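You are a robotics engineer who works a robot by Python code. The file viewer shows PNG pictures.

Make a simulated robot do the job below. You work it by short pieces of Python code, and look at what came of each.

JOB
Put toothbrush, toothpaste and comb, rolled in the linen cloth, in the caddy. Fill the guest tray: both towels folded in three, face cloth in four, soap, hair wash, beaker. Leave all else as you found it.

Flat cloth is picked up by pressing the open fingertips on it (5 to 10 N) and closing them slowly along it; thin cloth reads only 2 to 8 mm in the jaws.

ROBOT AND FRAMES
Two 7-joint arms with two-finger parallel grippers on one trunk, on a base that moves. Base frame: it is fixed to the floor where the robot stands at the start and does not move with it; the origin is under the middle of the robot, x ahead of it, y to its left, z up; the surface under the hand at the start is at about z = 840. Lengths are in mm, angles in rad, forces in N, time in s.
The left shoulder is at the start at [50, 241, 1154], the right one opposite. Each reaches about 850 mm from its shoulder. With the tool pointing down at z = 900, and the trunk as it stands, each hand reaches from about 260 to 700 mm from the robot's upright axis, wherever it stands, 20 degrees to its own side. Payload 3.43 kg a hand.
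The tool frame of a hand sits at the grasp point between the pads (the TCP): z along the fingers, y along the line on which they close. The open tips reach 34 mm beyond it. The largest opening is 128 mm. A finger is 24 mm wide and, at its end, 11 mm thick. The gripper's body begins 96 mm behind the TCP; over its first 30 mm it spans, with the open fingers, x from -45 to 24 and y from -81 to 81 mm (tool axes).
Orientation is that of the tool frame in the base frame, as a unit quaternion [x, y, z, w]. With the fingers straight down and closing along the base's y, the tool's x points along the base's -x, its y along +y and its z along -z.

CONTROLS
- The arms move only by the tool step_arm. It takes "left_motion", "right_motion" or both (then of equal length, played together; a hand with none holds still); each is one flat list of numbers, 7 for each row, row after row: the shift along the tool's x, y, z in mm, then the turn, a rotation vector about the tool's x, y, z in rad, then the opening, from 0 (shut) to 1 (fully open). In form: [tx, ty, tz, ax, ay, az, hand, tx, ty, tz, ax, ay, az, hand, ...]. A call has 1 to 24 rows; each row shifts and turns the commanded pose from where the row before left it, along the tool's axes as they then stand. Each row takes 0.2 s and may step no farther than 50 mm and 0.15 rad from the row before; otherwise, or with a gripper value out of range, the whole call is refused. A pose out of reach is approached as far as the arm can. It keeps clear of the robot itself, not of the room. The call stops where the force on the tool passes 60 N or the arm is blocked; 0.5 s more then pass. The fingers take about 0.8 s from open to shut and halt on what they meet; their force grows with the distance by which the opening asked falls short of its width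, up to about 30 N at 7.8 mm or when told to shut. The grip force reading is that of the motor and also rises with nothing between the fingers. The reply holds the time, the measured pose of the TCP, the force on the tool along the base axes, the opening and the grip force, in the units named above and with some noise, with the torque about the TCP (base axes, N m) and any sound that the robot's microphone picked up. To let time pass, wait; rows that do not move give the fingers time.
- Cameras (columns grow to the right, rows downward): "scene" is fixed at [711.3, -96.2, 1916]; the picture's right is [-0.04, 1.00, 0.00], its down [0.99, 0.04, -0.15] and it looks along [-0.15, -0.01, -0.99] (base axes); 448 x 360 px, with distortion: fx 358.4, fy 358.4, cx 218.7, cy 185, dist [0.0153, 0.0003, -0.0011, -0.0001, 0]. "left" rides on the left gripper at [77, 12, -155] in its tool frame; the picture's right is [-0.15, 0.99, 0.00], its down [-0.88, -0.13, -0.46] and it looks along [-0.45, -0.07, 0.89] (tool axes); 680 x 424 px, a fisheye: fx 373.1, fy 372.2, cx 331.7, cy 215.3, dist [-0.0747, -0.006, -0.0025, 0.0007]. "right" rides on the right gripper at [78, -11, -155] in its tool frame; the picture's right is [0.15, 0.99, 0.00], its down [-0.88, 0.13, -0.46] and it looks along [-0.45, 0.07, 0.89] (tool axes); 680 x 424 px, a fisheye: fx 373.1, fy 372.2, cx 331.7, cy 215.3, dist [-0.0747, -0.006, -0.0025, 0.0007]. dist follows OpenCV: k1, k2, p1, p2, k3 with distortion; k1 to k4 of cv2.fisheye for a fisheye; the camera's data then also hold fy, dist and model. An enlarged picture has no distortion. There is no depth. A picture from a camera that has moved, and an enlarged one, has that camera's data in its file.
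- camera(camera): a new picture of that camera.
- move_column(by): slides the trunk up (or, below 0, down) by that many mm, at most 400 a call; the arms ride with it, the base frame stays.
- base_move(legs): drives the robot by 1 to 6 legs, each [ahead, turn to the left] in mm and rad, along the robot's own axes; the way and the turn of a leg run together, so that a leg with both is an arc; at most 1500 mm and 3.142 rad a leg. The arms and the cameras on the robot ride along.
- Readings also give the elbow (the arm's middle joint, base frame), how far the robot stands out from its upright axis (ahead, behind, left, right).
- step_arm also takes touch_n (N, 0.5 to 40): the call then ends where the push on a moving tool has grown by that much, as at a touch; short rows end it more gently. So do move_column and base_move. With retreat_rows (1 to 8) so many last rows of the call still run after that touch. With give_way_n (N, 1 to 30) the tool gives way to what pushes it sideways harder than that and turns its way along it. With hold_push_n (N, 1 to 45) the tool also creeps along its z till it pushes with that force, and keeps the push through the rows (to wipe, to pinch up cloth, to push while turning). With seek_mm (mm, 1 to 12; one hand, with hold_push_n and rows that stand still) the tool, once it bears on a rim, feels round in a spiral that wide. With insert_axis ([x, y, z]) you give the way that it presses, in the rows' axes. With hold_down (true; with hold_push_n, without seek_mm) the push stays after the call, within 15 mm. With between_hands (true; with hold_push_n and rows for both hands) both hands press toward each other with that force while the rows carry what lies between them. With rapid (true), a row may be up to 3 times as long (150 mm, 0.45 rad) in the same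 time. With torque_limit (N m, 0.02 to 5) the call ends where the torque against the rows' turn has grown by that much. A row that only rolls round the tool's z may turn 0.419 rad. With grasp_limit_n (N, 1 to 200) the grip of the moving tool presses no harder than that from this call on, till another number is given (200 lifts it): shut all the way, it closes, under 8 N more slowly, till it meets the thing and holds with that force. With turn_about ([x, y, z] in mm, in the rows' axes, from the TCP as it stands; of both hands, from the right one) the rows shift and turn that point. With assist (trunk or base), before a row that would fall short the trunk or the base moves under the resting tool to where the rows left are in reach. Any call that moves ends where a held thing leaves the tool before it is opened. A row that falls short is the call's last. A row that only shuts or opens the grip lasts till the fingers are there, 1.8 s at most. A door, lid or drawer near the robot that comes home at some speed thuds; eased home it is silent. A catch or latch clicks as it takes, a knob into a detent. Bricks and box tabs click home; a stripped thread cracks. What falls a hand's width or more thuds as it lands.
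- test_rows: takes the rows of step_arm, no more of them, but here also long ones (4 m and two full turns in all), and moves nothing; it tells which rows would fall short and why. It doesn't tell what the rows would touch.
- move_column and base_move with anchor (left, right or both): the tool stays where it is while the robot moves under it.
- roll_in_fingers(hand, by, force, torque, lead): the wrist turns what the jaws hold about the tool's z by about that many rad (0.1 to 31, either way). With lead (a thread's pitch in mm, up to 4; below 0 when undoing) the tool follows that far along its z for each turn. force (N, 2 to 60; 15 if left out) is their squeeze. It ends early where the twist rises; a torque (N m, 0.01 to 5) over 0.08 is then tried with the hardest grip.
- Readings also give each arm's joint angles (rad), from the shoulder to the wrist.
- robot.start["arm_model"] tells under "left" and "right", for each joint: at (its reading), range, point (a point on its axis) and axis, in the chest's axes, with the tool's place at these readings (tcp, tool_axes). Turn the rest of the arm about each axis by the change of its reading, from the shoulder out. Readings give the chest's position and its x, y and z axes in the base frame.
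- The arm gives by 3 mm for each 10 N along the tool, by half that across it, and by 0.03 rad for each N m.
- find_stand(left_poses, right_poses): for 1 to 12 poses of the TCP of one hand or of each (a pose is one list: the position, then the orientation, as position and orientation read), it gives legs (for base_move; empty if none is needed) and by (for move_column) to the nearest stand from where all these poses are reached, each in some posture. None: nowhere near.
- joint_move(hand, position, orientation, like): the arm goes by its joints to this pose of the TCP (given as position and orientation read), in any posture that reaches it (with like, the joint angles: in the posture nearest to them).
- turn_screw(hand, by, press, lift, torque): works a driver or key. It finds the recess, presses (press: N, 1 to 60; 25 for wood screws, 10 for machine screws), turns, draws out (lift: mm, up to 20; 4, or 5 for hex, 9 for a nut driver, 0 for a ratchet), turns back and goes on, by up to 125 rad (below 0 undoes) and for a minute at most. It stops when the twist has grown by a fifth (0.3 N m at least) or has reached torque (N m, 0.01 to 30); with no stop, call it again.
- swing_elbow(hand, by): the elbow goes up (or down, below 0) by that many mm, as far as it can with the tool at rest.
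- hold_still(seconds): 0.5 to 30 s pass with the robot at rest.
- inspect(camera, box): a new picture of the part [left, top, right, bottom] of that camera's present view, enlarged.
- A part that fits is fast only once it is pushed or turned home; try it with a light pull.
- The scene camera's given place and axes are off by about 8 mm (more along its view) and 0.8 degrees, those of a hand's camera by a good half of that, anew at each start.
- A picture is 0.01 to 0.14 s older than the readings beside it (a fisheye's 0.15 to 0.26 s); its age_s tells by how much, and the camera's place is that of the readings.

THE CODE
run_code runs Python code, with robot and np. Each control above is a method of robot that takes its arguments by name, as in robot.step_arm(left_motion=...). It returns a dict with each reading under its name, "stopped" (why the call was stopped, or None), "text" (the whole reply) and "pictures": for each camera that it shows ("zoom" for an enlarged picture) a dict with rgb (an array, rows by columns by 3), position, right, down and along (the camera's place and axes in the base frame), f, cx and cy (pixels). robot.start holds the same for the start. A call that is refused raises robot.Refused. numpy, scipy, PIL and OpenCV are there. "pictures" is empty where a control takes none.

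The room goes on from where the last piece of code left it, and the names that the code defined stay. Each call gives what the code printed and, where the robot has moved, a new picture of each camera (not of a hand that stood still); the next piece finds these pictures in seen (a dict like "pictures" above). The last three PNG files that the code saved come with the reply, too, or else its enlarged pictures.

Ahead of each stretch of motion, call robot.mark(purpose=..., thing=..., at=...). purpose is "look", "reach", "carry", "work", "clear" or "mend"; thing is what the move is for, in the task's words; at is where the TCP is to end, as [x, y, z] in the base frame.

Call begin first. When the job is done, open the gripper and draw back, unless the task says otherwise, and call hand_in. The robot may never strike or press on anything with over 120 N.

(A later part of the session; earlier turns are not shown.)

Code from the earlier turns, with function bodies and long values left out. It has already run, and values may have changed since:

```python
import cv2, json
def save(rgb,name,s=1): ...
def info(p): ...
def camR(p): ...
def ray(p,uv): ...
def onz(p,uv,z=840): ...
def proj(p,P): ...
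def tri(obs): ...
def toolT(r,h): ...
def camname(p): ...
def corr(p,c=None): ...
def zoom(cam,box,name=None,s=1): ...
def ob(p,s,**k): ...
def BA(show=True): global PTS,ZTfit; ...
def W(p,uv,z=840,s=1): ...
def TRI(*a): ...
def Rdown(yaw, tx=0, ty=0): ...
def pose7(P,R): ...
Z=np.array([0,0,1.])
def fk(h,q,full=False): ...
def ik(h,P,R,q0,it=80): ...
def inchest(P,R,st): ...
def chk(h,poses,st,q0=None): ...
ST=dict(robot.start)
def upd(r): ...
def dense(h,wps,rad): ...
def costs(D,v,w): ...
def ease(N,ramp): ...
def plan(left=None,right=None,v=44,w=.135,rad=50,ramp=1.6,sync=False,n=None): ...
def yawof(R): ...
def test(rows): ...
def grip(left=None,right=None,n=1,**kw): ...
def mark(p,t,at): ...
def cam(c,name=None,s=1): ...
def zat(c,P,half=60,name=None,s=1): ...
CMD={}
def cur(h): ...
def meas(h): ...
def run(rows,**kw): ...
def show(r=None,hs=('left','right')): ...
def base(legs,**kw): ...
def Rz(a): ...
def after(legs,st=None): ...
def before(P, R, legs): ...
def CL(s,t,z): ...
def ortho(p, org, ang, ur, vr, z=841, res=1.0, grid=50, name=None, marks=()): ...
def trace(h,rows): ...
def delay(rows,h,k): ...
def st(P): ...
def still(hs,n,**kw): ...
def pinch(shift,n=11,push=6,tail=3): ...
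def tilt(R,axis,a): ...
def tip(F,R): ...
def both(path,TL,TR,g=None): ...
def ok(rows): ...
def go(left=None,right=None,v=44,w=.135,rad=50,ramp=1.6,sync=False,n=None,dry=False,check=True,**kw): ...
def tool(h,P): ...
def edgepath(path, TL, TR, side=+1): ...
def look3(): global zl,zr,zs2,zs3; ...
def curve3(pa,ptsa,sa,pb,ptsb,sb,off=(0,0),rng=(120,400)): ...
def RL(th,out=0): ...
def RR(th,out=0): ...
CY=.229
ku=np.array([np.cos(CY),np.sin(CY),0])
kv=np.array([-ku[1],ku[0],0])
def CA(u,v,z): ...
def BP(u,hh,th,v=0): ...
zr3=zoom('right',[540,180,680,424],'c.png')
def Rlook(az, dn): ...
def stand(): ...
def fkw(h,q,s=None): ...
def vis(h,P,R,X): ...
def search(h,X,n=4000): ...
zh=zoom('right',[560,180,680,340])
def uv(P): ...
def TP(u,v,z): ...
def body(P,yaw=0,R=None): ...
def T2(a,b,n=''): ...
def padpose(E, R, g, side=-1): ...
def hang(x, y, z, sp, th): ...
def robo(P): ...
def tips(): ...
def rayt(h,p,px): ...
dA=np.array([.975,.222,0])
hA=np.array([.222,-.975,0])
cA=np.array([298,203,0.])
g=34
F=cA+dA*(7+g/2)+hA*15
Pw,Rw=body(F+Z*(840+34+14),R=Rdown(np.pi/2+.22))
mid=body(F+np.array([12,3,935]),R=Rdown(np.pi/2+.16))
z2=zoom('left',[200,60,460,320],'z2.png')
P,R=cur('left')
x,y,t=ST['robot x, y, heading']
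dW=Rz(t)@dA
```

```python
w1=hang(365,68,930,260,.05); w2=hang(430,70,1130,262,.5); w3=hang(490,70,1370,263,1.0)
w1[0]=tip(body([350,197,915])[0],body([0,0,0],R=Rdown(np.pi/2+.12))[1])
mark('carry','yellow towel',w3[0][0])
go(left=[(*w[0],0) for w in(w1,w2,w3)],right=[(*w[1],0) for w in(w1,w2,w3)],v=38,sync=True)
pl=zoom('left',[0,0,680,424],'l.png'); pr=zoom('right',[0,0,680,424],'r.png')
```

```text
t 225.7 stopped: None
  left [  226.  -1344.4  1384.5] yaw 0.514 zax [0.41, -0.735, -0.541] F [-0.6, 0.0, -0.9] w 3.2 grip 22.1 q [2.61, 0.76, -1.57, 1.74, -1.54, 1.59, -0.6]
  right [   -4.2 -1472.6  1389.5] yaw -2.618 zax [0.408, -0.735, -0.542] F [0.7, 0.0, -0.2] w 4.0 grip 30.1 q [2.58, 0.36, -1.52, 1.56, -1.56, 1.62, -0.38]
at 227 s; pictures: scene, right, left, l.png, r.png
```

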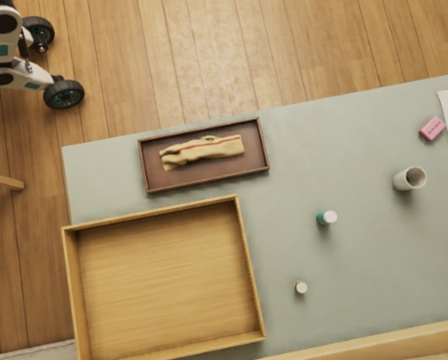

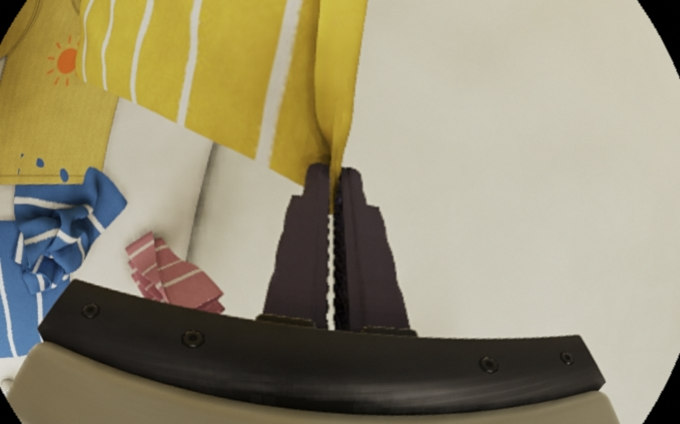

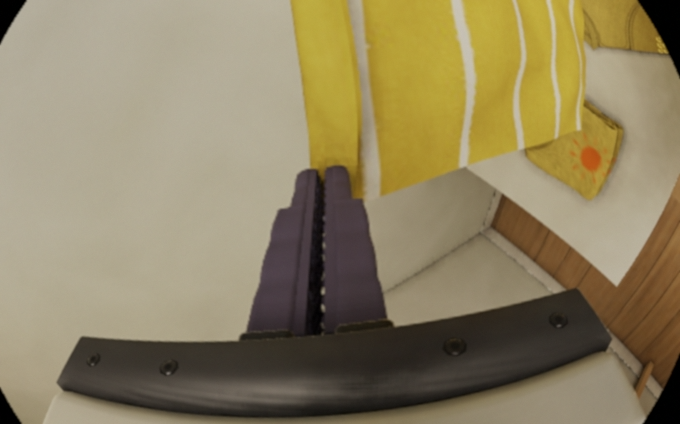

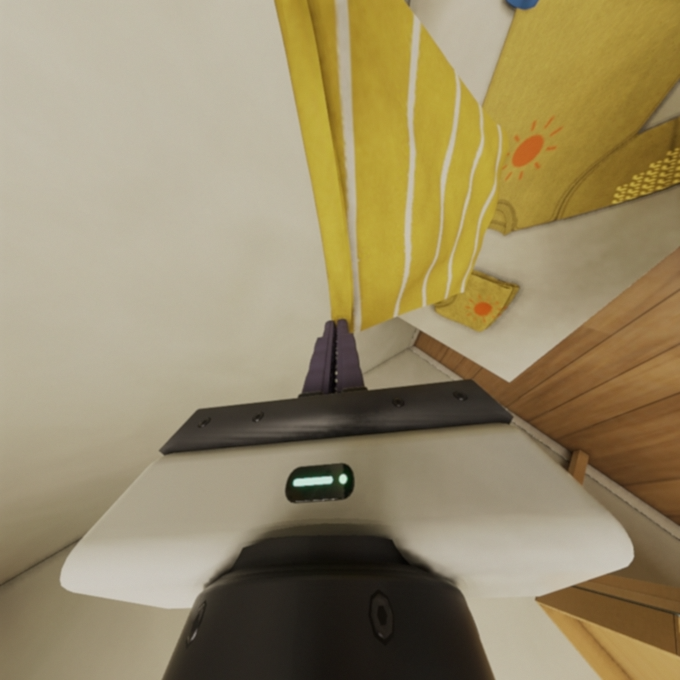

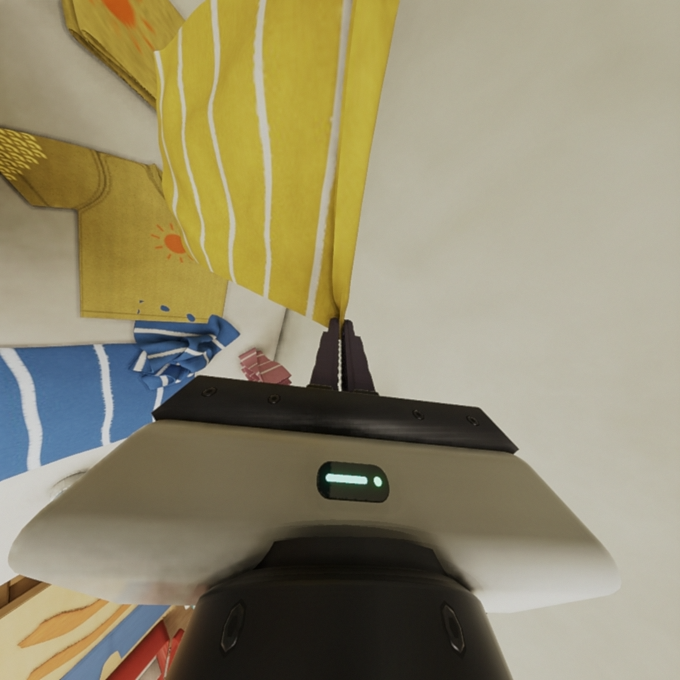

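```python
a1=zoom('left',[480,0,640,160],'a1.png'); a2=zoom('right',[20,0,180,160],'a2.png')
for l_,r_ in [((465,292),(157,52)),((502,128),(195,262)),((448,298),(180,28)),((484,110),(207,268)),((423,305),(213,-2)),((457,72),(233,282)),((415,15),(268,298))]:
    Q=TRI((pl,l_,1),(pr,r_,1)); print(l_,r_,Q if not isinstance(Q,np.ndarray) else np.round(robo(Q)))
print([robo(t_) for t_ in tips()])
```

```text
(465, 292) (157, 52) (array([  277.5, -1362. ,   983. ]), [2.9, 2.9])
(502, 128) (195, 262) (array([   30.5, -1503.9,   952.9]), [7.1, 7.1])
(448, 298) (180, 28) (array([  268.6, -1361.5,  1075.9]), [2.5, 2.5])
(484, 110) (207, 268) (array([   26.7, -1488.5,  1060.1]), [10.1, 10.1])
(423, 305) (213, -2) (array([  259.8, -1364. ,  1166.4]), [5.4, 5.4])
(457, 72) (233, 282) (array([   18.1, -1490.8,  1151.9]), [7.7, 7.7])
(415, 15) (268, 298) (array([   12.2, -1494.9,  1238.6]), [2.6, 2.6])
[array([ 493. ,  202.9, 1366.1]), array([ 492. ,  -60.7, 1371.1])]
at 230 s; pictures: a1.png, a2.png
```

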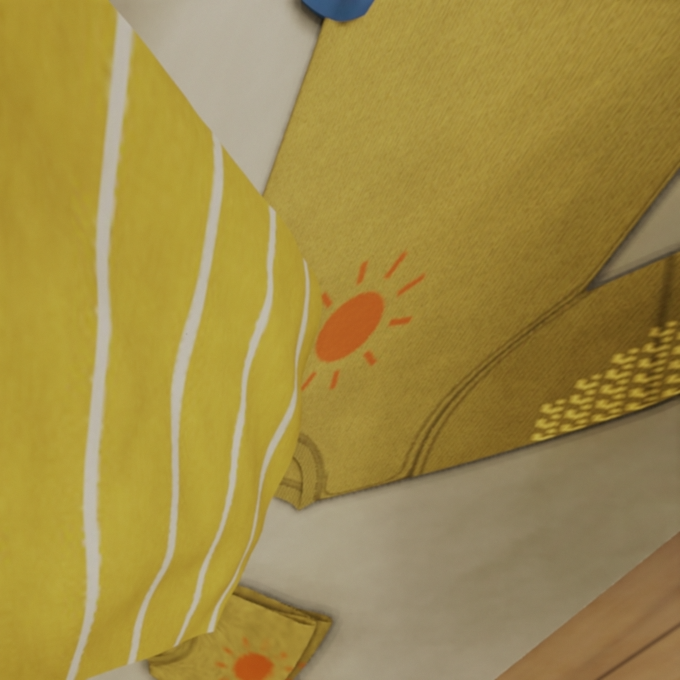

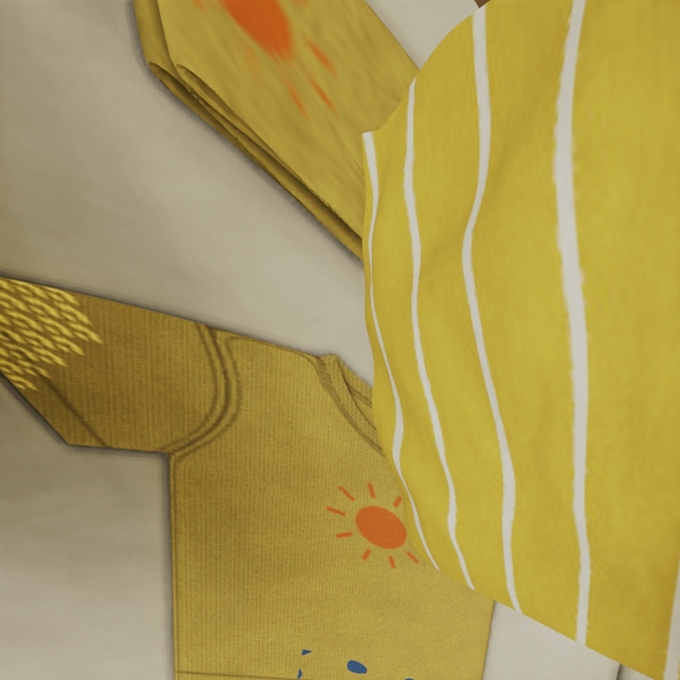

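```python
import time,os
for k_,v_ in list(globals().items()):
    if isinstance(v_,dict) and 'rgb' in v_ and 'along' in v_:
        a_=np.array(v_['along']); 
        if a_[2]>-.85: print(k_,v_.get('cam'),np.round(uv(v_['position'])[0]),np.round([a_@ku,a_@kv,a_[2]],2),v_['rgb'].shape,round(v_['f']))
print(sorted(f for f in os.listdir('.') if f.endswith('png')), os.getcwd())
ps=zoom('scene',[40,170,290,360],'s.png')
```

```text
q left [ -233. -1431.  1045.] [ 0.3 -0.5 -0.8] (680, 680, 3) 1059
zd right [-467.   -5. 1164.] [-1.   0.1 -0.2] (680, 680, 3) 2537
ze left [-121. -529. 1220.] [ 0.2 -0.9 -0.3] (680, 680, 3) 688
zf left [-121. -529. 1220.] [ 0.2 -0.9 -0.3] (680, 680, 3) 752
pr right [ -303. -1281.  1462.] [-0.2 -0.9 -0.4] (680, 680, 3) 158
pl left [ -200. -1251.  1462.] [ 0.7 -0.6 -0.4] (680, 680, 3) 158
zg right [-467.   -5. 1164.] [-1.   0.1 -0.2] (680, 680, 3) 1217
zh right [-467.   -5. 1164.] [-1.   0.1 -0.2] (680, 680, 3) 595
zi left [-121. -529. 1220.] [ 0.2 -0.9 -0.3] (680, 680, 3) 2537
zr right [ 248. -100. 1203.] [ 0.7 -0.2 -0.7] (680, 680, 3) 777
zl2 left [ 298.  171. 1018.] [ 0.5  0.4 -0.8] (680, 680, 3) 2005
zr2 right [ 248. -100. 1203.] [ 0.7 -0.2 -0.7] (680, 680, 3) 325
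zr3 right [ 248. -100. 1203.] [ 0.7 -0.2 -0.7] (680, 680, 3) 294
zj2 left [-121. -529. 1220.] [ 0.2 -0.9 -0.3] (680, 680, 3) 2114
zk left [-121. -529. 1220.] [ 0.2 -0.9 -0.3] (680, 680, 3) 1338
a1 left [ -199. -1251.  1461.] [ 0.7 -0.6 -0.4] (680, 680, 3) 343
a2 right [ -303. -1281.  1462.] [-0.2 -0.9 -0.4] (680, 680, 3) 343
['a.png', 'a1.png', 'a2.png', 'b.png', 'c.png', 'l.png', 'o.png', 'r.png', 'z.png', 'z2.png', 'za.png'] /workdir/runs/start0
at 230 s; pictures: s.png
```

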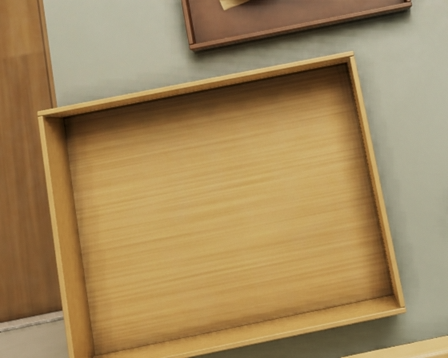

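```python
print(ps['rgb'].shape)
for zz in(840,848):
    print(zz,np.round(uv(W(ps,[(64,117),(347,63),(391,295),(94,357)],zz))).tolist())
print(np.round(uv(W(ps,[(38,112),(353,52),(406,313),(44,117),(349,56),(401,309)],930))).tolist())
save(zh['rgb'],'a.png'); save(zr3['rgb'],'b.png')
print(np.round(uv(W(ps,[(270,358),(448,330)],1500))).tolist())
p0=cam('scene'); save(p0['rgb'],'c.png',2)
print(np.round(uv(W(p0,[(0,0),(447,0),(224,0),(0,180)],0))).tolist())
```

```text
(358, 448, 3)
840 [[563.0, -654.0, 840.0], [567.0, -176.0, 840.0], [946.0, -183.0, 840.0], [944.0, -660.0, 840.0]]
848 [[564.0, -651.0, 848.0], [568.0, -176.0, 848.0], [944.0, -183.0, 848.0], [942.0, -657.0, 848.0]]
[[557.0, -658.0, 930.0], [561.0, -169.0, 930.0], [952.0, -172.0, 930.0], [566.0, -651.0, 930.0], [566.0, -177.0, 930.0], [945.0, -178.0, 930.0]]
[[799.0, -306.0, 1500.0], [805.0, -195.0, 1500.0]]
[[-918.0, -1205.0, -0.0], [-420.0, 1345.0, 0.0], [-677.0, 67.0, 0.0], [132.0, -1326.0, 0.0]]
at 230 s; pictures: a.png, b.png, c.png
```

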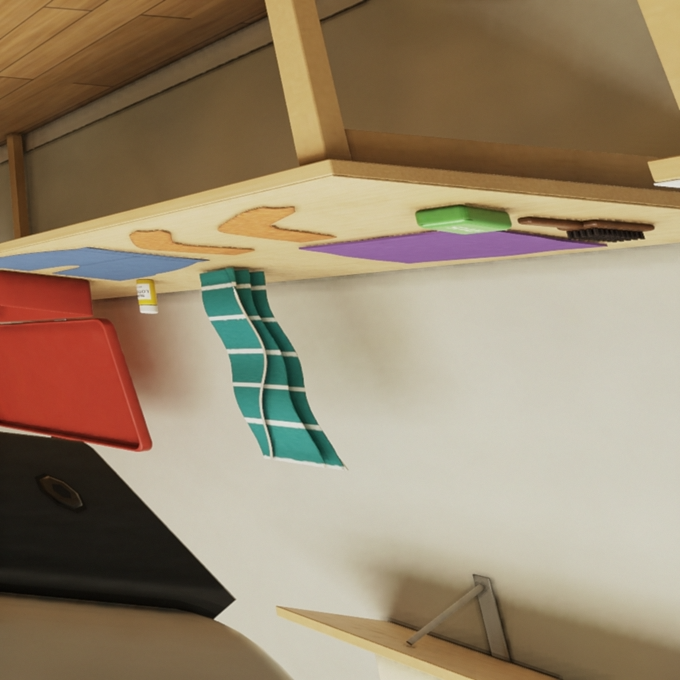

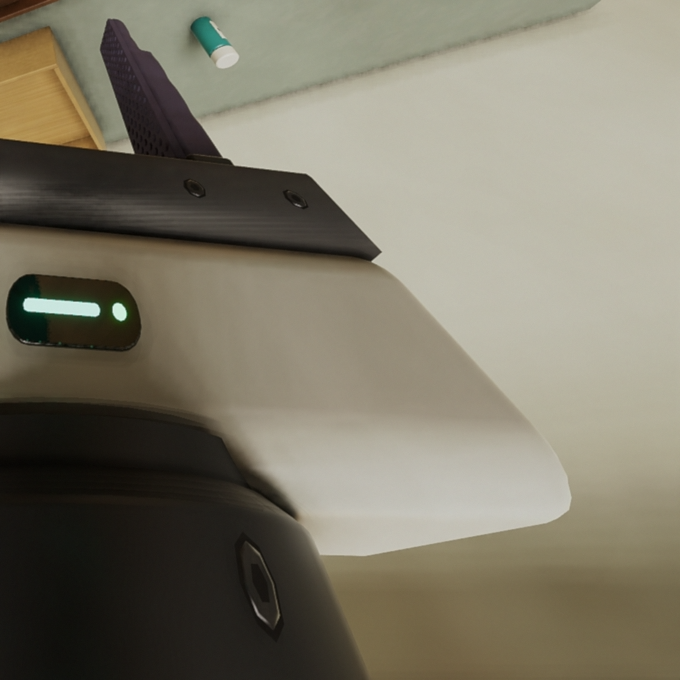

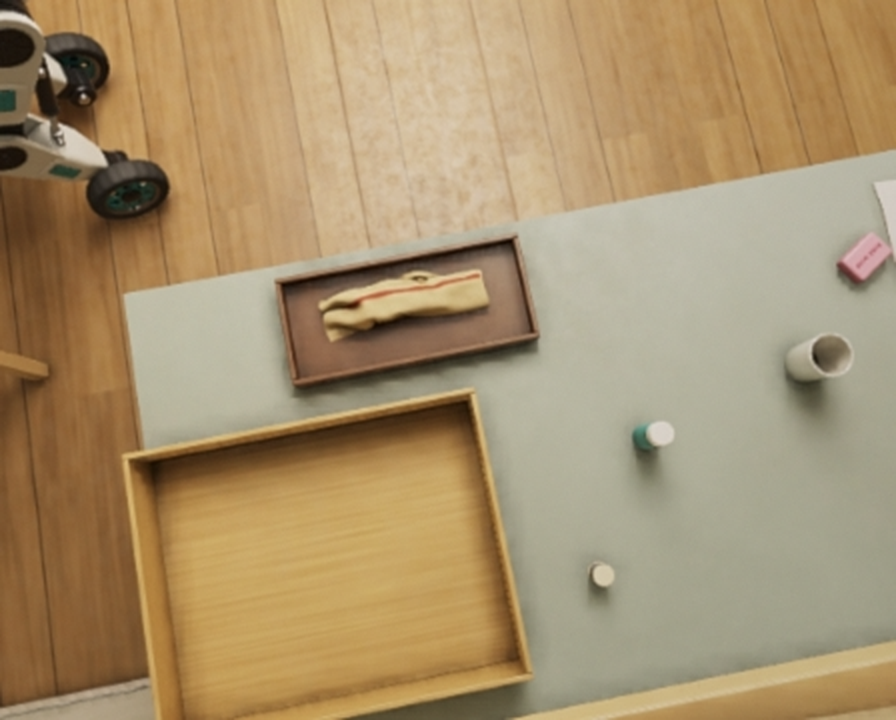

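```python
print('back table corner',np.round(uv(W(zh,[(330,162),(0,243),(680,192)],840))).tolist())
for px in [(168,182),(88,195),(128,215),(128,163),(108,62),(47,45),(75,35),(85,105)]:
    print(px,np.round(robo(W(p0,px,100,2).ravel())))
def stTP(u,v,hd,zc): 
    P=TP(u,v,0); return (P[0],P[1],CY+hd,zc)
def hangT(u,v,z,sp,th):
    return [tip(TP(u,v+s*sp/2,z),Rz(CY)@tilt(Rdown(s*np.pi/2),[0,1,0],-th)) for s in(1,-1)]
for zc in(1150,1225):
    st=stTP(135,-335,0,zc); print('chest',zc)
    ps_=[hangT(u_,-335,z_,263,th) for u_,z_,th in[(630,1370,1.0),(880,1300,1.0),(900,1270,1.0),(740,1130,.7),(740,1090,.6),(900,1040,.8),(930,1000,.8),(900,960,.7),(760,880,.35)]]
    chk('left',[p[0] for p in ps_],st,ST['left_joint angles']); chk('right',[p[1] for p in ps_],st,ST['right_joint angles'])
```

```text
back table corner [[-1188.0, -860.0, 840.0], [-1760.0, -848.0, 840.0], [-1181.0, -1219.0, 840.0]]
(168, 182) [-129.  221.  100.]
(88, 195) [ 73. 159. 100.]
(128, 215) [  2. 257. 100.]
(128, 163) [-57. 125. 100.]
(108, 62) [-128. -164.  100.]
(47, 45) [  -2. -283.  100.]
(75, 35) [ -81. -276.  100.]
(85, 105) [-23. -78. 100.]
chest 1150
   left [ 632.  -62. 1388.] err 0 0.00 [2.61, 0.56, -1.57, 1.67, -1.54, 1.58, -0.47]
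   left [ 875.   -5. 1318.] err 0 0.00 [2.2, 0.25, -1.71, 0.92, -1.73, 1.17, -0.84]
   left [ 895.   -0. 1288.] err 0 0.00 [2.14, 0.24, -1.73, 0.9, -1.76, 1.11, -0.83]
   left [ 746.  -35. 1156.] err 0 0.00 [2.17, 0.55, -1.77, 1.67, -1.68, 1.33, -0.43]
   left [ 748.  -35. 1118.] err 0 0.00 [2.11, 0.54, -1.78, 1.63, -1.64, 1.33, -0.47]
   left [ 899.    1. 1064.] err 0 0.00 [1.87, 0.32, -1.85, 1.12, -1.86, 0.99, -0.62]
   left [ 928.    7. 1024.] err 0 0.00 [1.77, 0.24, -1.86, 0.93, -1.86, 0.9, -0.7]
   left [901.   1. 986.] err 0 0.00 [1.75, 0.28, -1.87, 1.02, -1.83, 0.95, -0.67]
   left [775. -28. 912.] err 0 0.00 [1.73, 0.43, -1.88, 1.39, -1.68, 1.16, -0.57]
   right [ 692. -318. 1388.] err 0 0.00 [2.57, 0.56, -1.53, 1.67, -1.57, 1.62, -0.47]
   right [ 935. -261. 1318.] err 0 0.00 [2.18, 0.25, -1.67, 0.92, -1.77, 1.19, -0.85]
   right [ 955. -257. 1288.] err 0 0.00 [2.12, 0.25, -1.69, 0.9, -1.8, 1.13, -0.84]
   right [ 805. -291. 1156.] err 0 0.00 [2.14, 0.56, -1.72, 1.67, -1.71, 1.37, -0.43]
   right [ 808. -291. 1118.] err 0 0.00 [2.08, 0.54, -1.74, 1.63, -1.66, 1.36, -0.47]
   right [ 959. -256. 1064.] err 0 0.00 [1.84, 0.33, -1.81, 1.12, -1.9, 1.01, -0.63]
   right [ 988. -249. 1024.] err 0 0.00 [1.75, 0.25, -1.81, 0.93, -1.89, 0.92, -0.7]
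   right [ 961. -255.  986.] err 0 0.00 [1.72, 0.28, -1.82, 1.02, -1.86, 0.97, -0.68]
   right [ 835. -284.  912.] err 0 0.00 [1.71, 0.44, -1.83, 1.39, -1.71, 1.19, -0.57]
chest 1225
   left [ 632.  -62. 1388.] err 0 0.00 [2.54, 0.65, -1.62, 1.93, -1.62, 1.52, -0.29]
   left [ 875.   -5. 1318.] err 0 0.00 [2.13, 0.36, -1.78, 1.18, -1.85, 1.09, -0.64]
   left [ 895.   -0. 1288.] err 0 0.00 [2.07, 0.34, -1.8, 1.14, -1.88, 1.03, -0.63]
   left [ 746.  -35. 1156.] err 0 0.00 [2.08, 0.58, -1.85, 1.79, -1.83, 1.24, -0.29]
   left [ 748.  -35. 1118.] err 0 0.00 [2.02, 0.56, -1.87, 1.73, -1.77, 1.22, -0.34]
   left [ 899.    1. 1064.] err 0 0.00 [1.77, 0.33, -1.92, 1.16, -1.98, 0.88, -0.49]
   left [ 928.    7. 1024.] err 0 0.00 [1.66, 0.23, -1.92, 0.93, -1.95, 0.79, -0.59]
   left [901.   1. 986.] err 0 0.00 [1.63, 0.26, -1.93, 0.99, -1.92, 0.84, -0.58]
   left [775. -28. 912.] err 0 0.00 [1.61, 0.4, -1.95, 1.34, -1.76, 1.04, -0.52]
   right [ 692. -318. 1388.] err 0 0.00 [2.5, 0.65, -1.57, 1.93, -1.64, 1.55, -0.29]
   right [ 935. -261. 1318.] err 0 0.00 [2.11, 0.36, -1.74, 1.18, -1.88, 1.11, -0.64]
   right [ 955. -257. 1288.] err 0 0.00 [2.05, 0.34, -1.76, 1.14, -1.91, 1.05, -0.63]
   right [ 805. -291. 1156.] err 0 0.00 [2.04, 0.59, -1.81, 1.79, -1.85, 1.27, -0.3]
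   right [ 808. -291. 1118.] err 0 0.00 [1.98, 0.57, -1.82, 1.73, -1.79, 1.25, -0.35]
   right [ 959. -256. 1064.] err 0 0.00 [1.74, 0.34, -1.88, 1.16, -2.01, 0.91, -0.5]
   right [ 988. -249. 1024.] err 0 0.00 [1.64, 0.24, -1.88, 0.93, -1.99, 0.81, -0.6]
   right [ 961. -255.  986.] err 0 0.00 [1.61, 0.27, -1.89, 1.0, -1.95, 0.85, -0.59]
   right [ 835. -284.  912.] err 0 0.00 [1.59, 0.41, -1.9, 1.34, -1.79, 1.06, -0.53]
at 230 s; pictures: none, as the robot has not moved
```

```python
from scipy.optimize import minimize
def simlay(path,Lh=420,Lb=30,mu=.3,muc=.6,ds=6,th_=5,step=6,walls=None,init=None):
    # path: (x,z,tilt) of the fingertips; x grows away from the robot; floor at z=0
    N=int(round(Lh/ds)); ds=Lh/N; B=Lb**3; kc=60.
    path=np.array(path,float); s=np.r_[0,np.cumsum(np.hypot(*np.diff(path[:,:2],axis=0).T)+1e-6)]
    sk=np.unique(np.r_[np.arange(0,s[-1],step),s]); pk=np.c_[[np.interp(sk,s,path[:,k]) for k in range(3)]].T
    th=np.zeros(N)+1e-3 if init is None else init.copy(); I,J=np.triu_indices(N,4); out=[]; prev=None
    def pos(th,H): return H[:2]+ds*np.cumsum(np.c_[np.sin(th),-np.cos(th)],0)
    for H,sv in zip(pk,sk):
        if prev is None: p0=pos(th,H); Nf=np.zeros(N); ci=cj=np.zeros(0,int); Nc=np.zeros(0)
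        else:
            p0=prev; Nf=kc*np.maximum(0,th_/2-p0[:,1]); d=np.hypot(*(p0[I]-p0[J]).T); m=d<th_+1.5; ci,cj=I[m],J[m]; Nc=kc*.5*(th_+1.5-d[m])
        d0=np.hypot(*(p0[I]-p0[J]).T); m=d0<35; i2,j2=I[m],J[m]
        def E(th):
            p=pos(th,H); g=np.zeros_like(p); dth=np.diff(np.r_[H[2],th]); wt=np.r_[.3,np.ones(N-1)]
            e=B/(2*ds)*np.sum(wt*dth**2)+ds*p[:,1].sum(); g[:,1]+=ds
            pen=np.maximum(0,th_/2-p[:,1]); e+=kc/2*np.sum(pen**2); g[:,1]-=kc*pen
            dx=p[:,0]-p0[:,0]; r=np.sqrt(dx**2+.04); e+=mu*np.sum(Nf*r); g[:,0]+=mu*Nf*dx/r
            dv=p[i2]-p[j2]; d=np.hypot(*dv.T)+1e-9; pen=np.maximum(0,th_+1.5-d); e+=kc/4*np.sum(pen**2); f=-(kc/2*pen/d)[:,None]*dv; np.add.at(g,i2,f); np.add.at(g,j2,-f)
            if len(ci):
                rx=dx[ci]-dx[cj]; r=np.sqrt(rx**2+.04); e+=muc*np.sum(Nc*r); f=muc*Nc*rx/r; np.add.at(g[:,0],ci,f); np.add.at(g[:,0],cj,-f)
            G=np.cumsum(g[::-1],0)[::-1]; gt=ds*(G[:,0]*np.cos(th)+G[:,1]*np.sin(th)); m_=B/ds*wt*dth; gt+=m_; gt[:-1]-=m_[1:]
            return e,gt
        if prev is not None:
            # start from the old shape with the hanging part re-aimed
            sh=H[:2]-Hprev[:2]; wgt=np.clip(1-np.arange(1,N+1)/max(3,np.argmax(np.r_[p0[:,1]<25,True])),0,1)[:,None]
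            q=np.r_[[H[:2]],p0+wgt*sh]; dq=np.diff(q,axis=0); t2=np.arctan2(dq[:,0],-dq[:,1]); th=th+np.angle(np.exp(1j*(t2-th)))
        th=minimize(E,th,jac=True,method='BFGS',options=dict(maxiter=400,gtol=1.)).x
        prev=pos(th,H); Hprev=H
        if np.min(np.abs(s-sv))<1e-4: out.append(np.r_[[H[:2]],prev])
    return out
def drawsim(outs,name,sc=1.6,x0=-130,w=330,h=330):
    ims=[]
    for out in outs:
        im=np.full((int(h*sc),int(w*sc),3),255,np.uint8)
        for x_ in(0,150): cv2.line(im,(int((x_-x0)*sc),0),(int((x_-x0)*sc),im.shape[0]),(200,200,200),1)
        for k,p in enumerate(out):
            c=tuple(int(v) for v in cv2.applyColorMap(np.uint8([[k*255//max(1,len(out)-1)]]),cv2.COLORMAP_JET)[0,0])
            cv2.polylines(im,[np.int32(np.c_[(p[:,0]-x0)*sc,(h-5-p[:,1])*sc])],False,c,2 if k==len(out)-1 else 1,cv2.LINE_AA)
        ims.append(im)
    save(np.hstack(ims),name)
t0=time.time()
pathZ=[(150,425,.9),(120,400,.9),(0,285,.6),(0,255,.6),(150,135,.7),(150,105,.7),(20,20,.3)]
outs=[simlay(pathZ,Lb=lb) for lb in(20,30)]
print(time.time()-t0); drawsim(outs,'a.png',x0=-80)
```

```text
22.60916543006897
at 230 s; pictures: a.png
```

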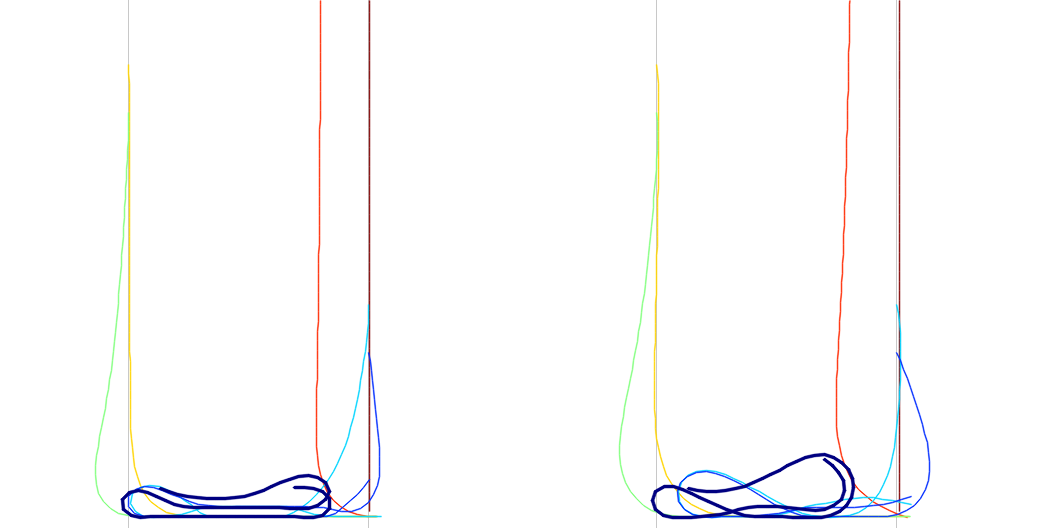

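```python
x,y,t=ST['robot x, y, heading']; u0,v0,_=uv([x,y,0])[0]; hd=t-CY
d1=(-318-v0)/np.sin(hd); u1=u0+d1*np.cos(hd)
legs=[[d1,0],[0,-hd],[30-u1,0]]; print(legs, uv(np.r_[after(legs)[:2],0]))
mark('carry','yellow towel',TP(880,-213,1320))
r=upd(robot.move_column(by=45)); CMD.clear()
base(legs)
x,y,t=ST['robot x, y, heading']; print(uv([x,y,0]),t-CY,uv(tips()))
pl=zoom('left',[0,0,680,424],'l.png'); pr=zoom('right',[0,0,680,424],'r.png')
```

```text
[[np.float64(-680.3032839899643), 0], [0, 1.288], [np.float64(629.410040068306), 0]] [[  30. -318.    0.]]
t 241.1 stopped: None
  left [ 511.8   -8.1 1430.3] yaw 1.812 zax [0.817, 0.203, -0.54] F [-0.1, 0.6, -0.5] w 3.2 grip 21.6 q [2.62, 0.76, -1.57, 1.74, -1.54, 1.6, -0.59]
  right [ 573.7 -262.6 1434.1] yaw -1.324 zax [0.819, 0.198, -0.539] F [0.1, 1.0, -0.6] w 4.0 grip 30.3 q [2.59, 0.36, -1.54, 1.56, -1.55, 1.61, -0.38]
  base [113.2, -312.7, 0.238] chest [110.9, -315.1, 1192.1] out [497.0, 280.0, 501.0, 390.0]
[[  39.3 -330.2    0. ]] 0.00899999999999998 [[ 525.2 -123.6 1411.9]
 [ 527.8 -385.7 1415.8]]
at 242 s; pictures: scene, right, left, l.png, r.png
```

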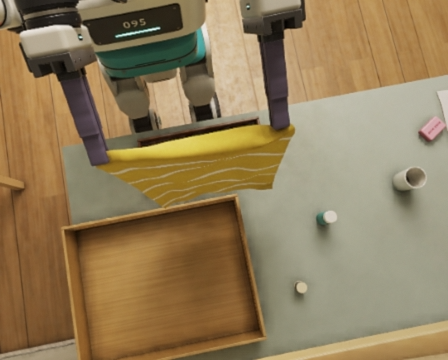

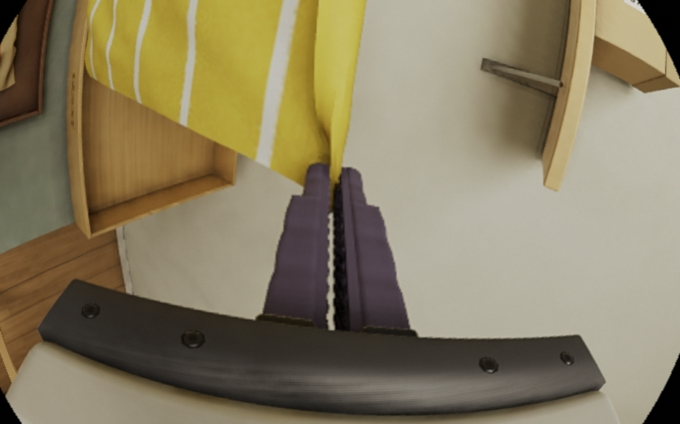

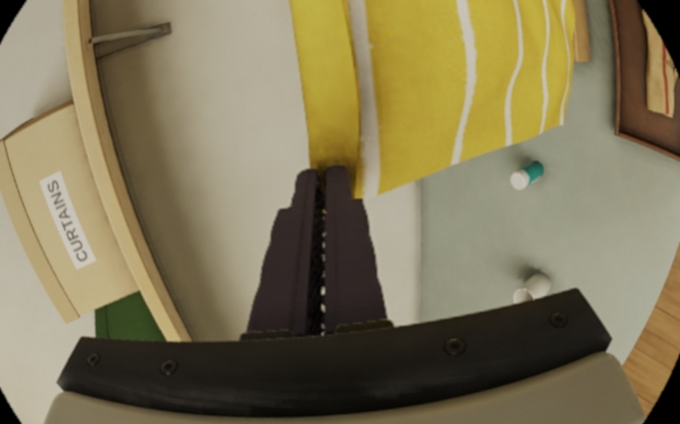

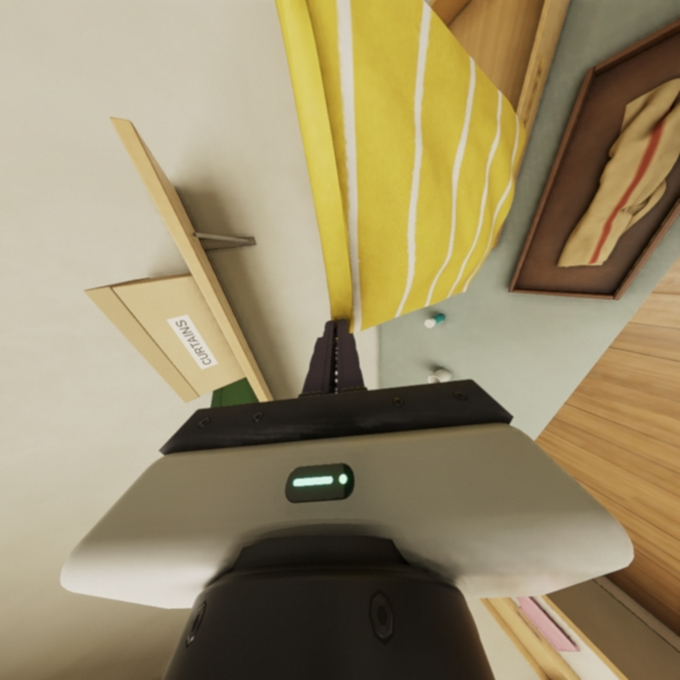

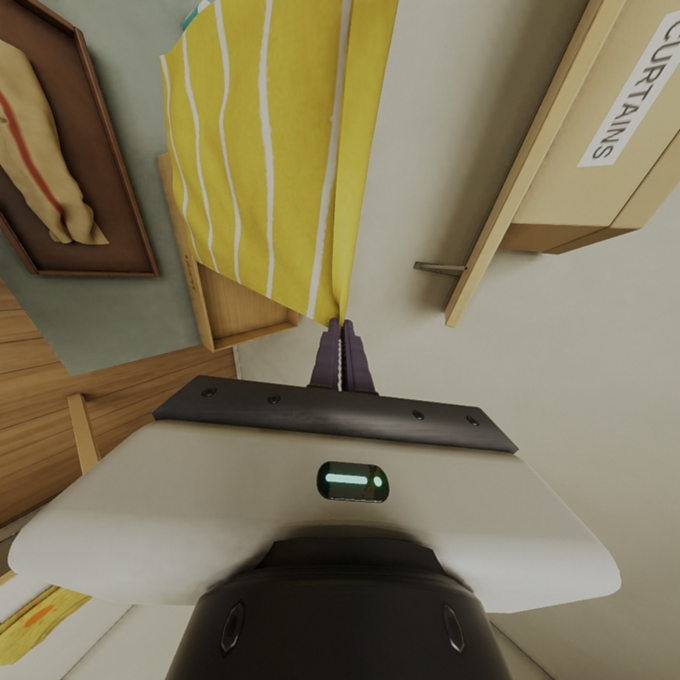

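```python
for l_,r_ in [((255,242),(415,265)),((196,235),(466,270)),((130,122),(446,323)),((112,118),(455,326))]:
    Q=TRI((pl,l_,1),(pr,r_,1)); print(np.round(uv(Q[0])),Q[1])
ps=zoom('scene',[85,100,305,230],'s.png',2)
a1=zoom('left',[500,0,640,140],'a1.png'); a2=zoom('right',[40,0,160,120],'a2.png')
```

```text
[[1040. -284. 1391.]] [1.4, 1.4]
[[ 872. -285. 1532.]] [2.5, 2.5]
[[ 769. -395. 1538.]] [0.2, 0.2]
[[ 769. -395. 1554.]] [0.5, 0.5]
at 245 s; pictures: s.png, a1.png, a2.png
```

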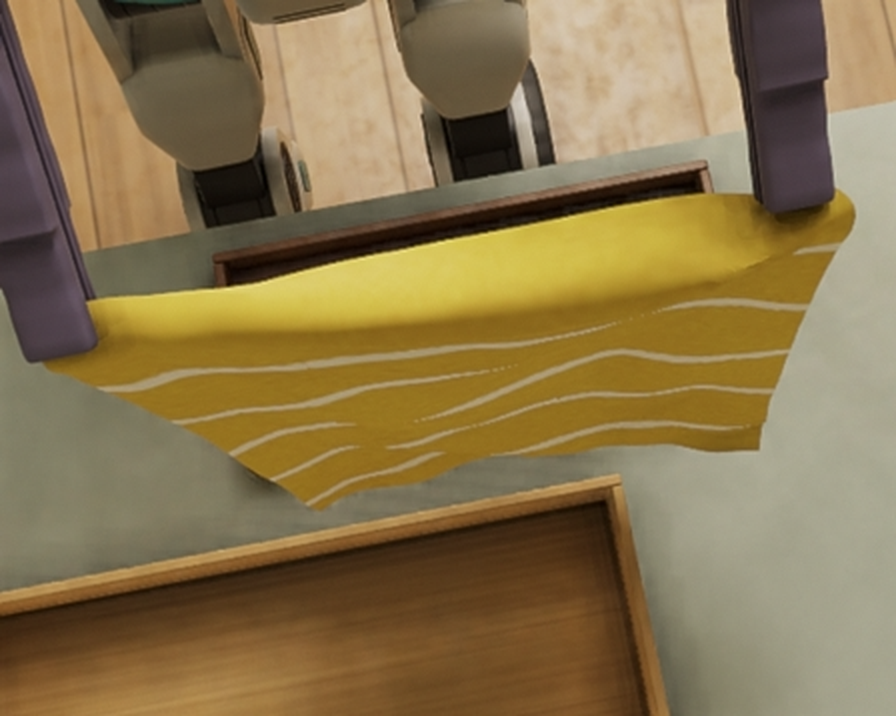

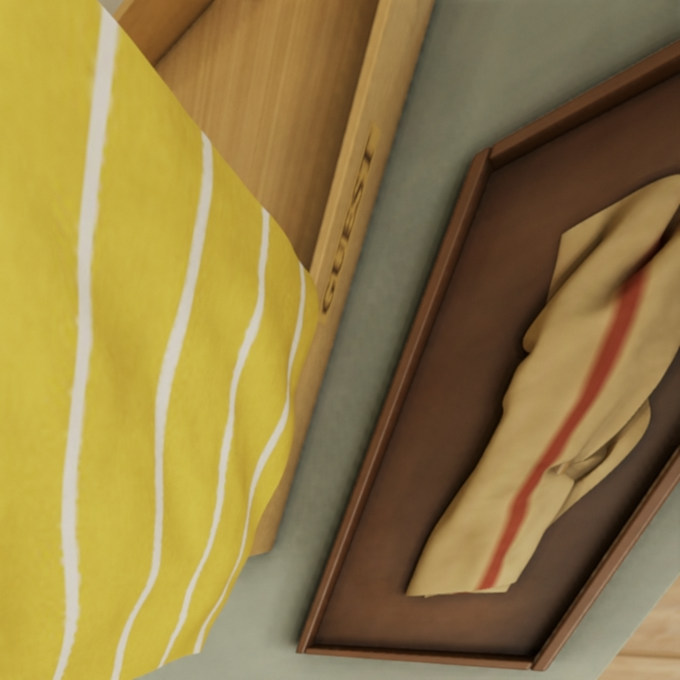

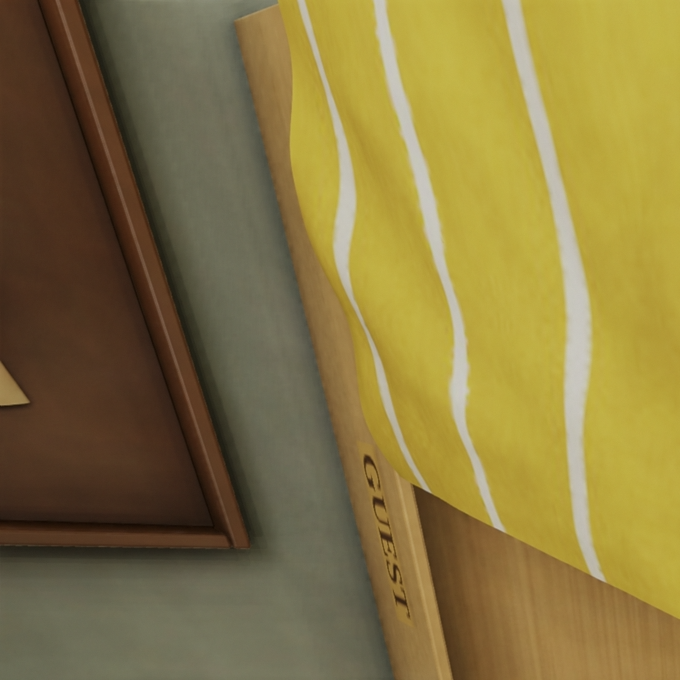

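```python
for s_,l_ in [((786,352),(116,679)),((771,392),(162,666)),((761,428),(197,652)),((759,449),(201,654))]:
    Q=TRI((ps,s_,2),(a1,l_,1)); print('L',np.round(uv(Q[0])),Q[1])
for s_,l_ in [((232,454),(600,580)),((273,480),(502,530)),((309,503),(428,490)),((320,511),(400,476))]:
    Q=TRI((ps,s_,2),(a2,l_,1)); print('R',np.round(uv(Q[0])),Q[1])
for s_,l_ in [((232,454),(265,208)),((273,480),(302,266))]:
    Q=TRI((ps,(273,480) if l_[0]==265 else (309,503),2),(a1,l_,1)); print('R by left',np.round(uv(Q[0])),Q[1])
for s_,l_ in [((808,308),(403,316)),((838,247),(357,330))]:
    Q=TRI((ps,s_,2),(pl,l_,1)); print('L top',np.round(uv(Q[0])),Q[1])
for s_,l_ in [((175,423),(268,298)),((100,388),(311,318))]:
    Q=TRI((ps,s_,2),(pr,l_,1)); print('R top',np.round(uv(Q[0])),Q[1])
```

```text
L [[ 543.  -94. 1184.]] [0.3, 0.3]
L [[ 547.  -86. 1092.]] [1.9, 1.9]
L [[555. -78. 995.]] [1.5, 1.5]
L [[563. -72. 961.]] [5.8, 5.8]
R [[ 538. -383. 1180.]] [0.8, 0.8]
R [[ 541. -378. 1090.]] [0.7, 0.7]
R [[ 546. -373. 1000.]] [1.3, 1.3]
R [[ 548. -371.  963.]] [1.0, 1.0]
R by left [[ 539. -381. 1085.]] [2.8, 2.8]
R by left [[ 544. -374.  992.]] [2.2, 2.2]
L top [[ 538.  -95. 1267.]] [1.6, 1.6]
L top [[ 538. -104. 1372.]] [0.8, 0.8]
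R top [[ 535. -389. 1270.]] [0.6, 0.6]
R top [[ 536. -394. 1364.]] [1.2, 1.2]
at 245 s; pictures: none, as the robot has not moved
```

```python
ZF=847
base([[76,-.009]])
def both(ws,g=0,**kw):
    H=[hangT(*w) for w in ws]
    return go(left=[(*h[0],g) for h in H],right=[(*h[1],g) for h in H],sync=True,**kw)
both([(715,-383,1408,263,1.0),(810,-378,1345,263,1.0),(912,-376,1318,263,.95)],v=36)
x,y,t=ST['robot x, y, heading']; print(uv([x,y,0]),t-CY,uv(tips()))
time.sleep(1)
pl=zoom('left',[0,0,680,424],'l.png'); pr=zoom('right',[0,0,680,424],'r.png')
```

```text
t 246.8 stopped: None
  left [ 589.5    5.3 1430.4] yaw 1.805 zax [0.818, 0.195, -0.541] F [0.3, -0.1, -0.2] w 3.2 grip 21.8 q [2.62, 0.76, -1.57, 1.74, -1.54, 1.6, -0.59]
  right [ 649.2 -251.  1434.4] yaw -1.337 zax [0.82, 0.19, -0.54] F [-0.3, 0.0, -0.2] w 4.0 grip 30.0 q [2.59, 0.36, -1.54, 1.56, -1.55, 1.61, -0.38]
  base [185.8, -296.3, 0.225] chest [184.5, -296.9, 1193.6] out [498.0, 280.0, 501.0, 390.0]
test: 12 left hand would fall short: row 12 (row 12: joint 4 at its end (1 is at the shoulder); short by 9.0 mm and 0.0 rad; no clear posture reaches the last pose from here; it does with the base 100.0 mm ahead and 0.0 to the left; it does with the tool turned by [0.122, -0.506, 0.0] rad about the base axes; with assist the robot looks for a place from which the rows are in reach)

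Traceback (most recent call last):
  File "code129", line 6, in <module>
    both([(715,-383,1408,263,1.0),(810,-378,1345,263,1.0),(912,-376,1318,263,.95)],v=36)
    ~~~~^^^^^^^^^^^^^^^^^^^^^^^^^^^^^^^^^^^^^^^^^^^^^^^^^^^^^^^^^^^^^^^^^^^^^^^^^^^^^^^^
  File "code129", line 5, in both
    return go(left=[(*h[0],g) for h in H],right=[(*h[1],g) for h in H],sync=True,**kw)
  File "code33", line 10, in go
    if not good: print(b.getvalue()); raise Exception('not in reach')
                                      ^^^^^^^^^^^^^^^^^^^^^^^^^^^^^^^
Exception: not in reach
at 247 s; pictures: scene, right, left
```

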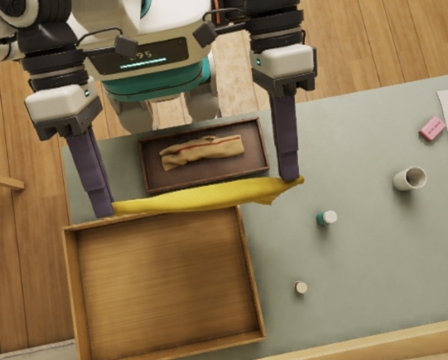

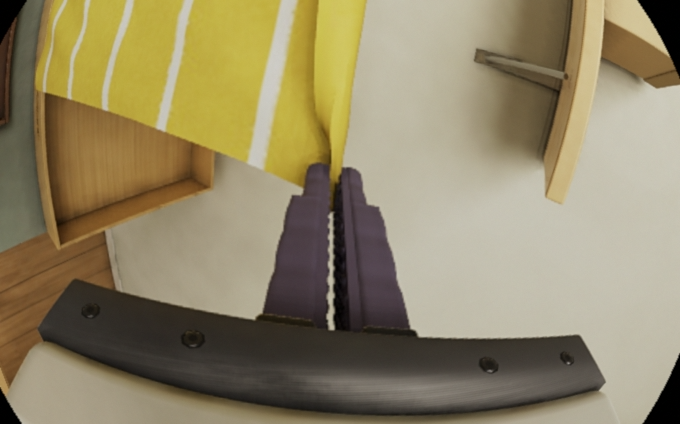

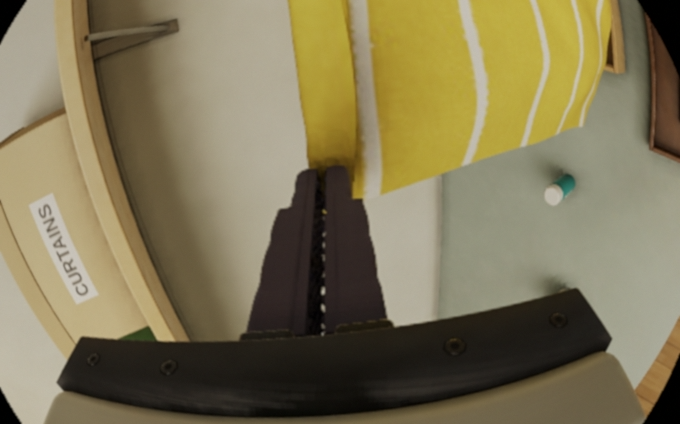

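```python
def bothdry(ws):
    H=[hangT(*w) for w in ws]
    return go(left=[(*h[0],0) for h in H],right=[(*h[1],0) for h in H],sync=True,dry=True,v=48)
bothdry([(715,-383,1408,263,1.0),(810,-378,1345,263,1.1),(912,-376,1318,263,1.15)])
bothdry([(760,-366,1150,263,.8),(920,-358,1010,263,1.0),(925,-356,975,263,.95),(790,-350,880,263,.45)])
bothdry([(760,-366,1150,263,.8),(935,-358,1010,263,1.1),(940,-356,975,263,1.05),(790,-350,880,263,.45)])
print(uv([*ST['robot x, y, heading'][:2],0]))
```

```text
test: 10 every row is in reach
test: 18 every row is in reach
test: 19 every row is in reach
[[ 113.7 -330.7    0. ]]
at 251 s; pictures: scene
```

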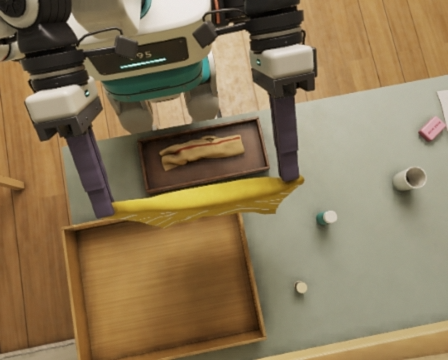

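```python
both([(715,-383,1408,263,1.0),(810,-378,1345,263,1.1),(912,-376,1320,263,1.15)],v=36)
print(uv(tips()))
time.sleep(2)
pl=zoom('left',[0,0,680,424],'l.png'); pr=zoom('right',[0,0,680,424],'r.png')
```

```text
t 255.2 stopped: None
  left [ 911.9  -38.3 1332.8] yaw 1.804 zax [0.889, 0.208, -0.409] F [-0.7, -0.2, -0.4] w 3.2 grip 21.9 q [2.09, 0.13, -1.76, 0.83, -1.92, 0.97, -0.7]
  right [ 971.8 -293.9 1333. ] yaw -1.336 zax [0.888, 0.207, -0.41] F [0.4, -0.3, 0.1] w 4.0 grip 30.2 q [2.07, 0.36, -1.7, 0.97, -1.93, 0.95, -0.8]
[[ 910.4 -244.3 1318.9]
 [ 910.7 -506.8 1319.1]]
at 258 s; pictures: scene, right, left, l.png, r.png
```

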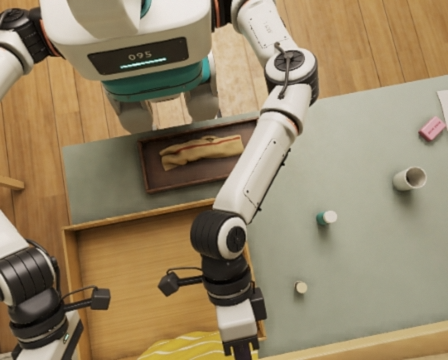

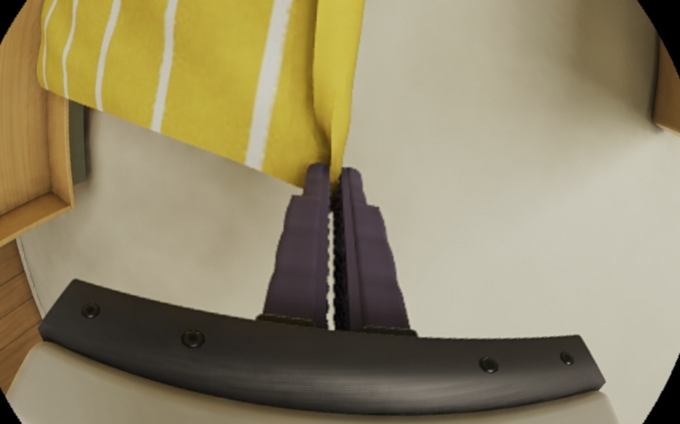

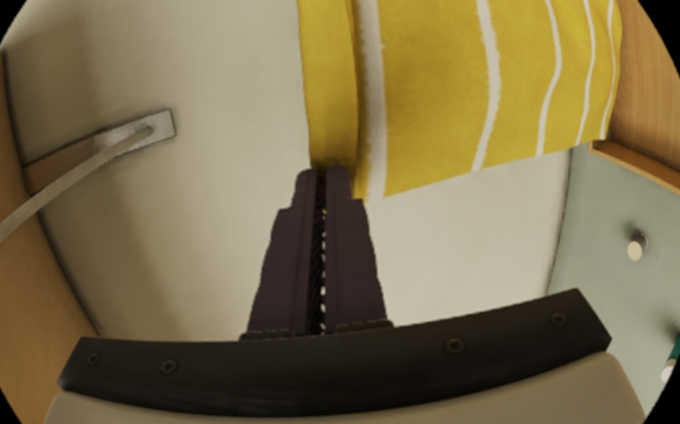

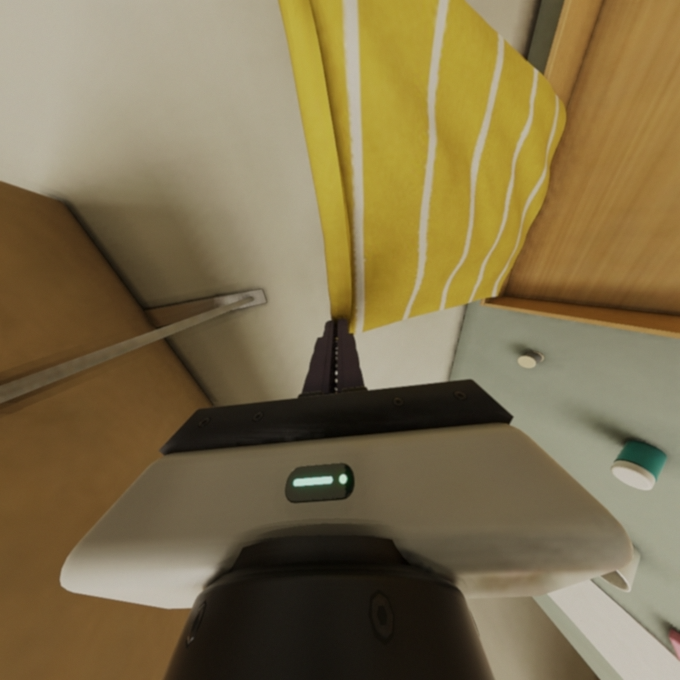

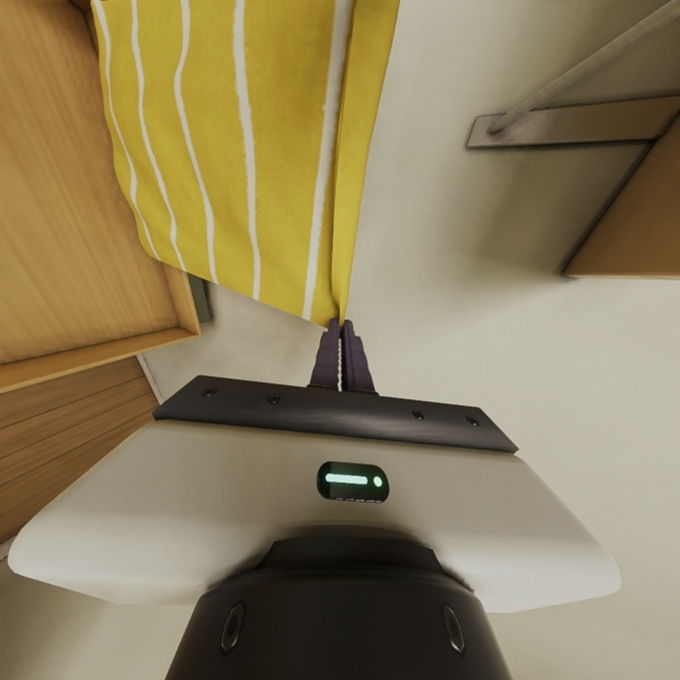

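```python
mark('work','fold yellow towel in three',TP(750,-236,1195))
both([(896,-375,1298,263,1.12),(848,-372,1260,263,1.0),(772,-367,1175,263,.8)],v=22,rad=20)
print(uv(tips()))
time.sleep(1)
ps=zoom('scene',[100,220,280,360],'s.png',2)
pl=zoom('left',[0,0,680,424],'l.png'); pr=zoom('right',[0,0,680,424],'r.png')
```

```text
t 261.4 stopped: None
  left [ 780.3  -59.1 1200.7] yaw 1.795 zax [0.7, 0.16, -0.696] F [-0.1, -0.6, 0.7] w 3.0 grip 21.9 q [2.12, 0.42, -1.8, 1.51, -1.79, 1.23, -0.41]
  right [ 841.7 -317.4 1197.7] yaw -1.338 zax [0.701, 0.161, -0.695] F [0.3, 0.5, -0.3] w 3.9 grip 30.0 q [2.1, 0.61, -1.77, 1.6, -1.82, 1.23, -0.52]
[[ 770.9 -234.8 1177. ]
 [ 772.1 -500.3 1174.1]]
at 263 s; pictures: scene, right, left, s.png, l.png, r.png
```

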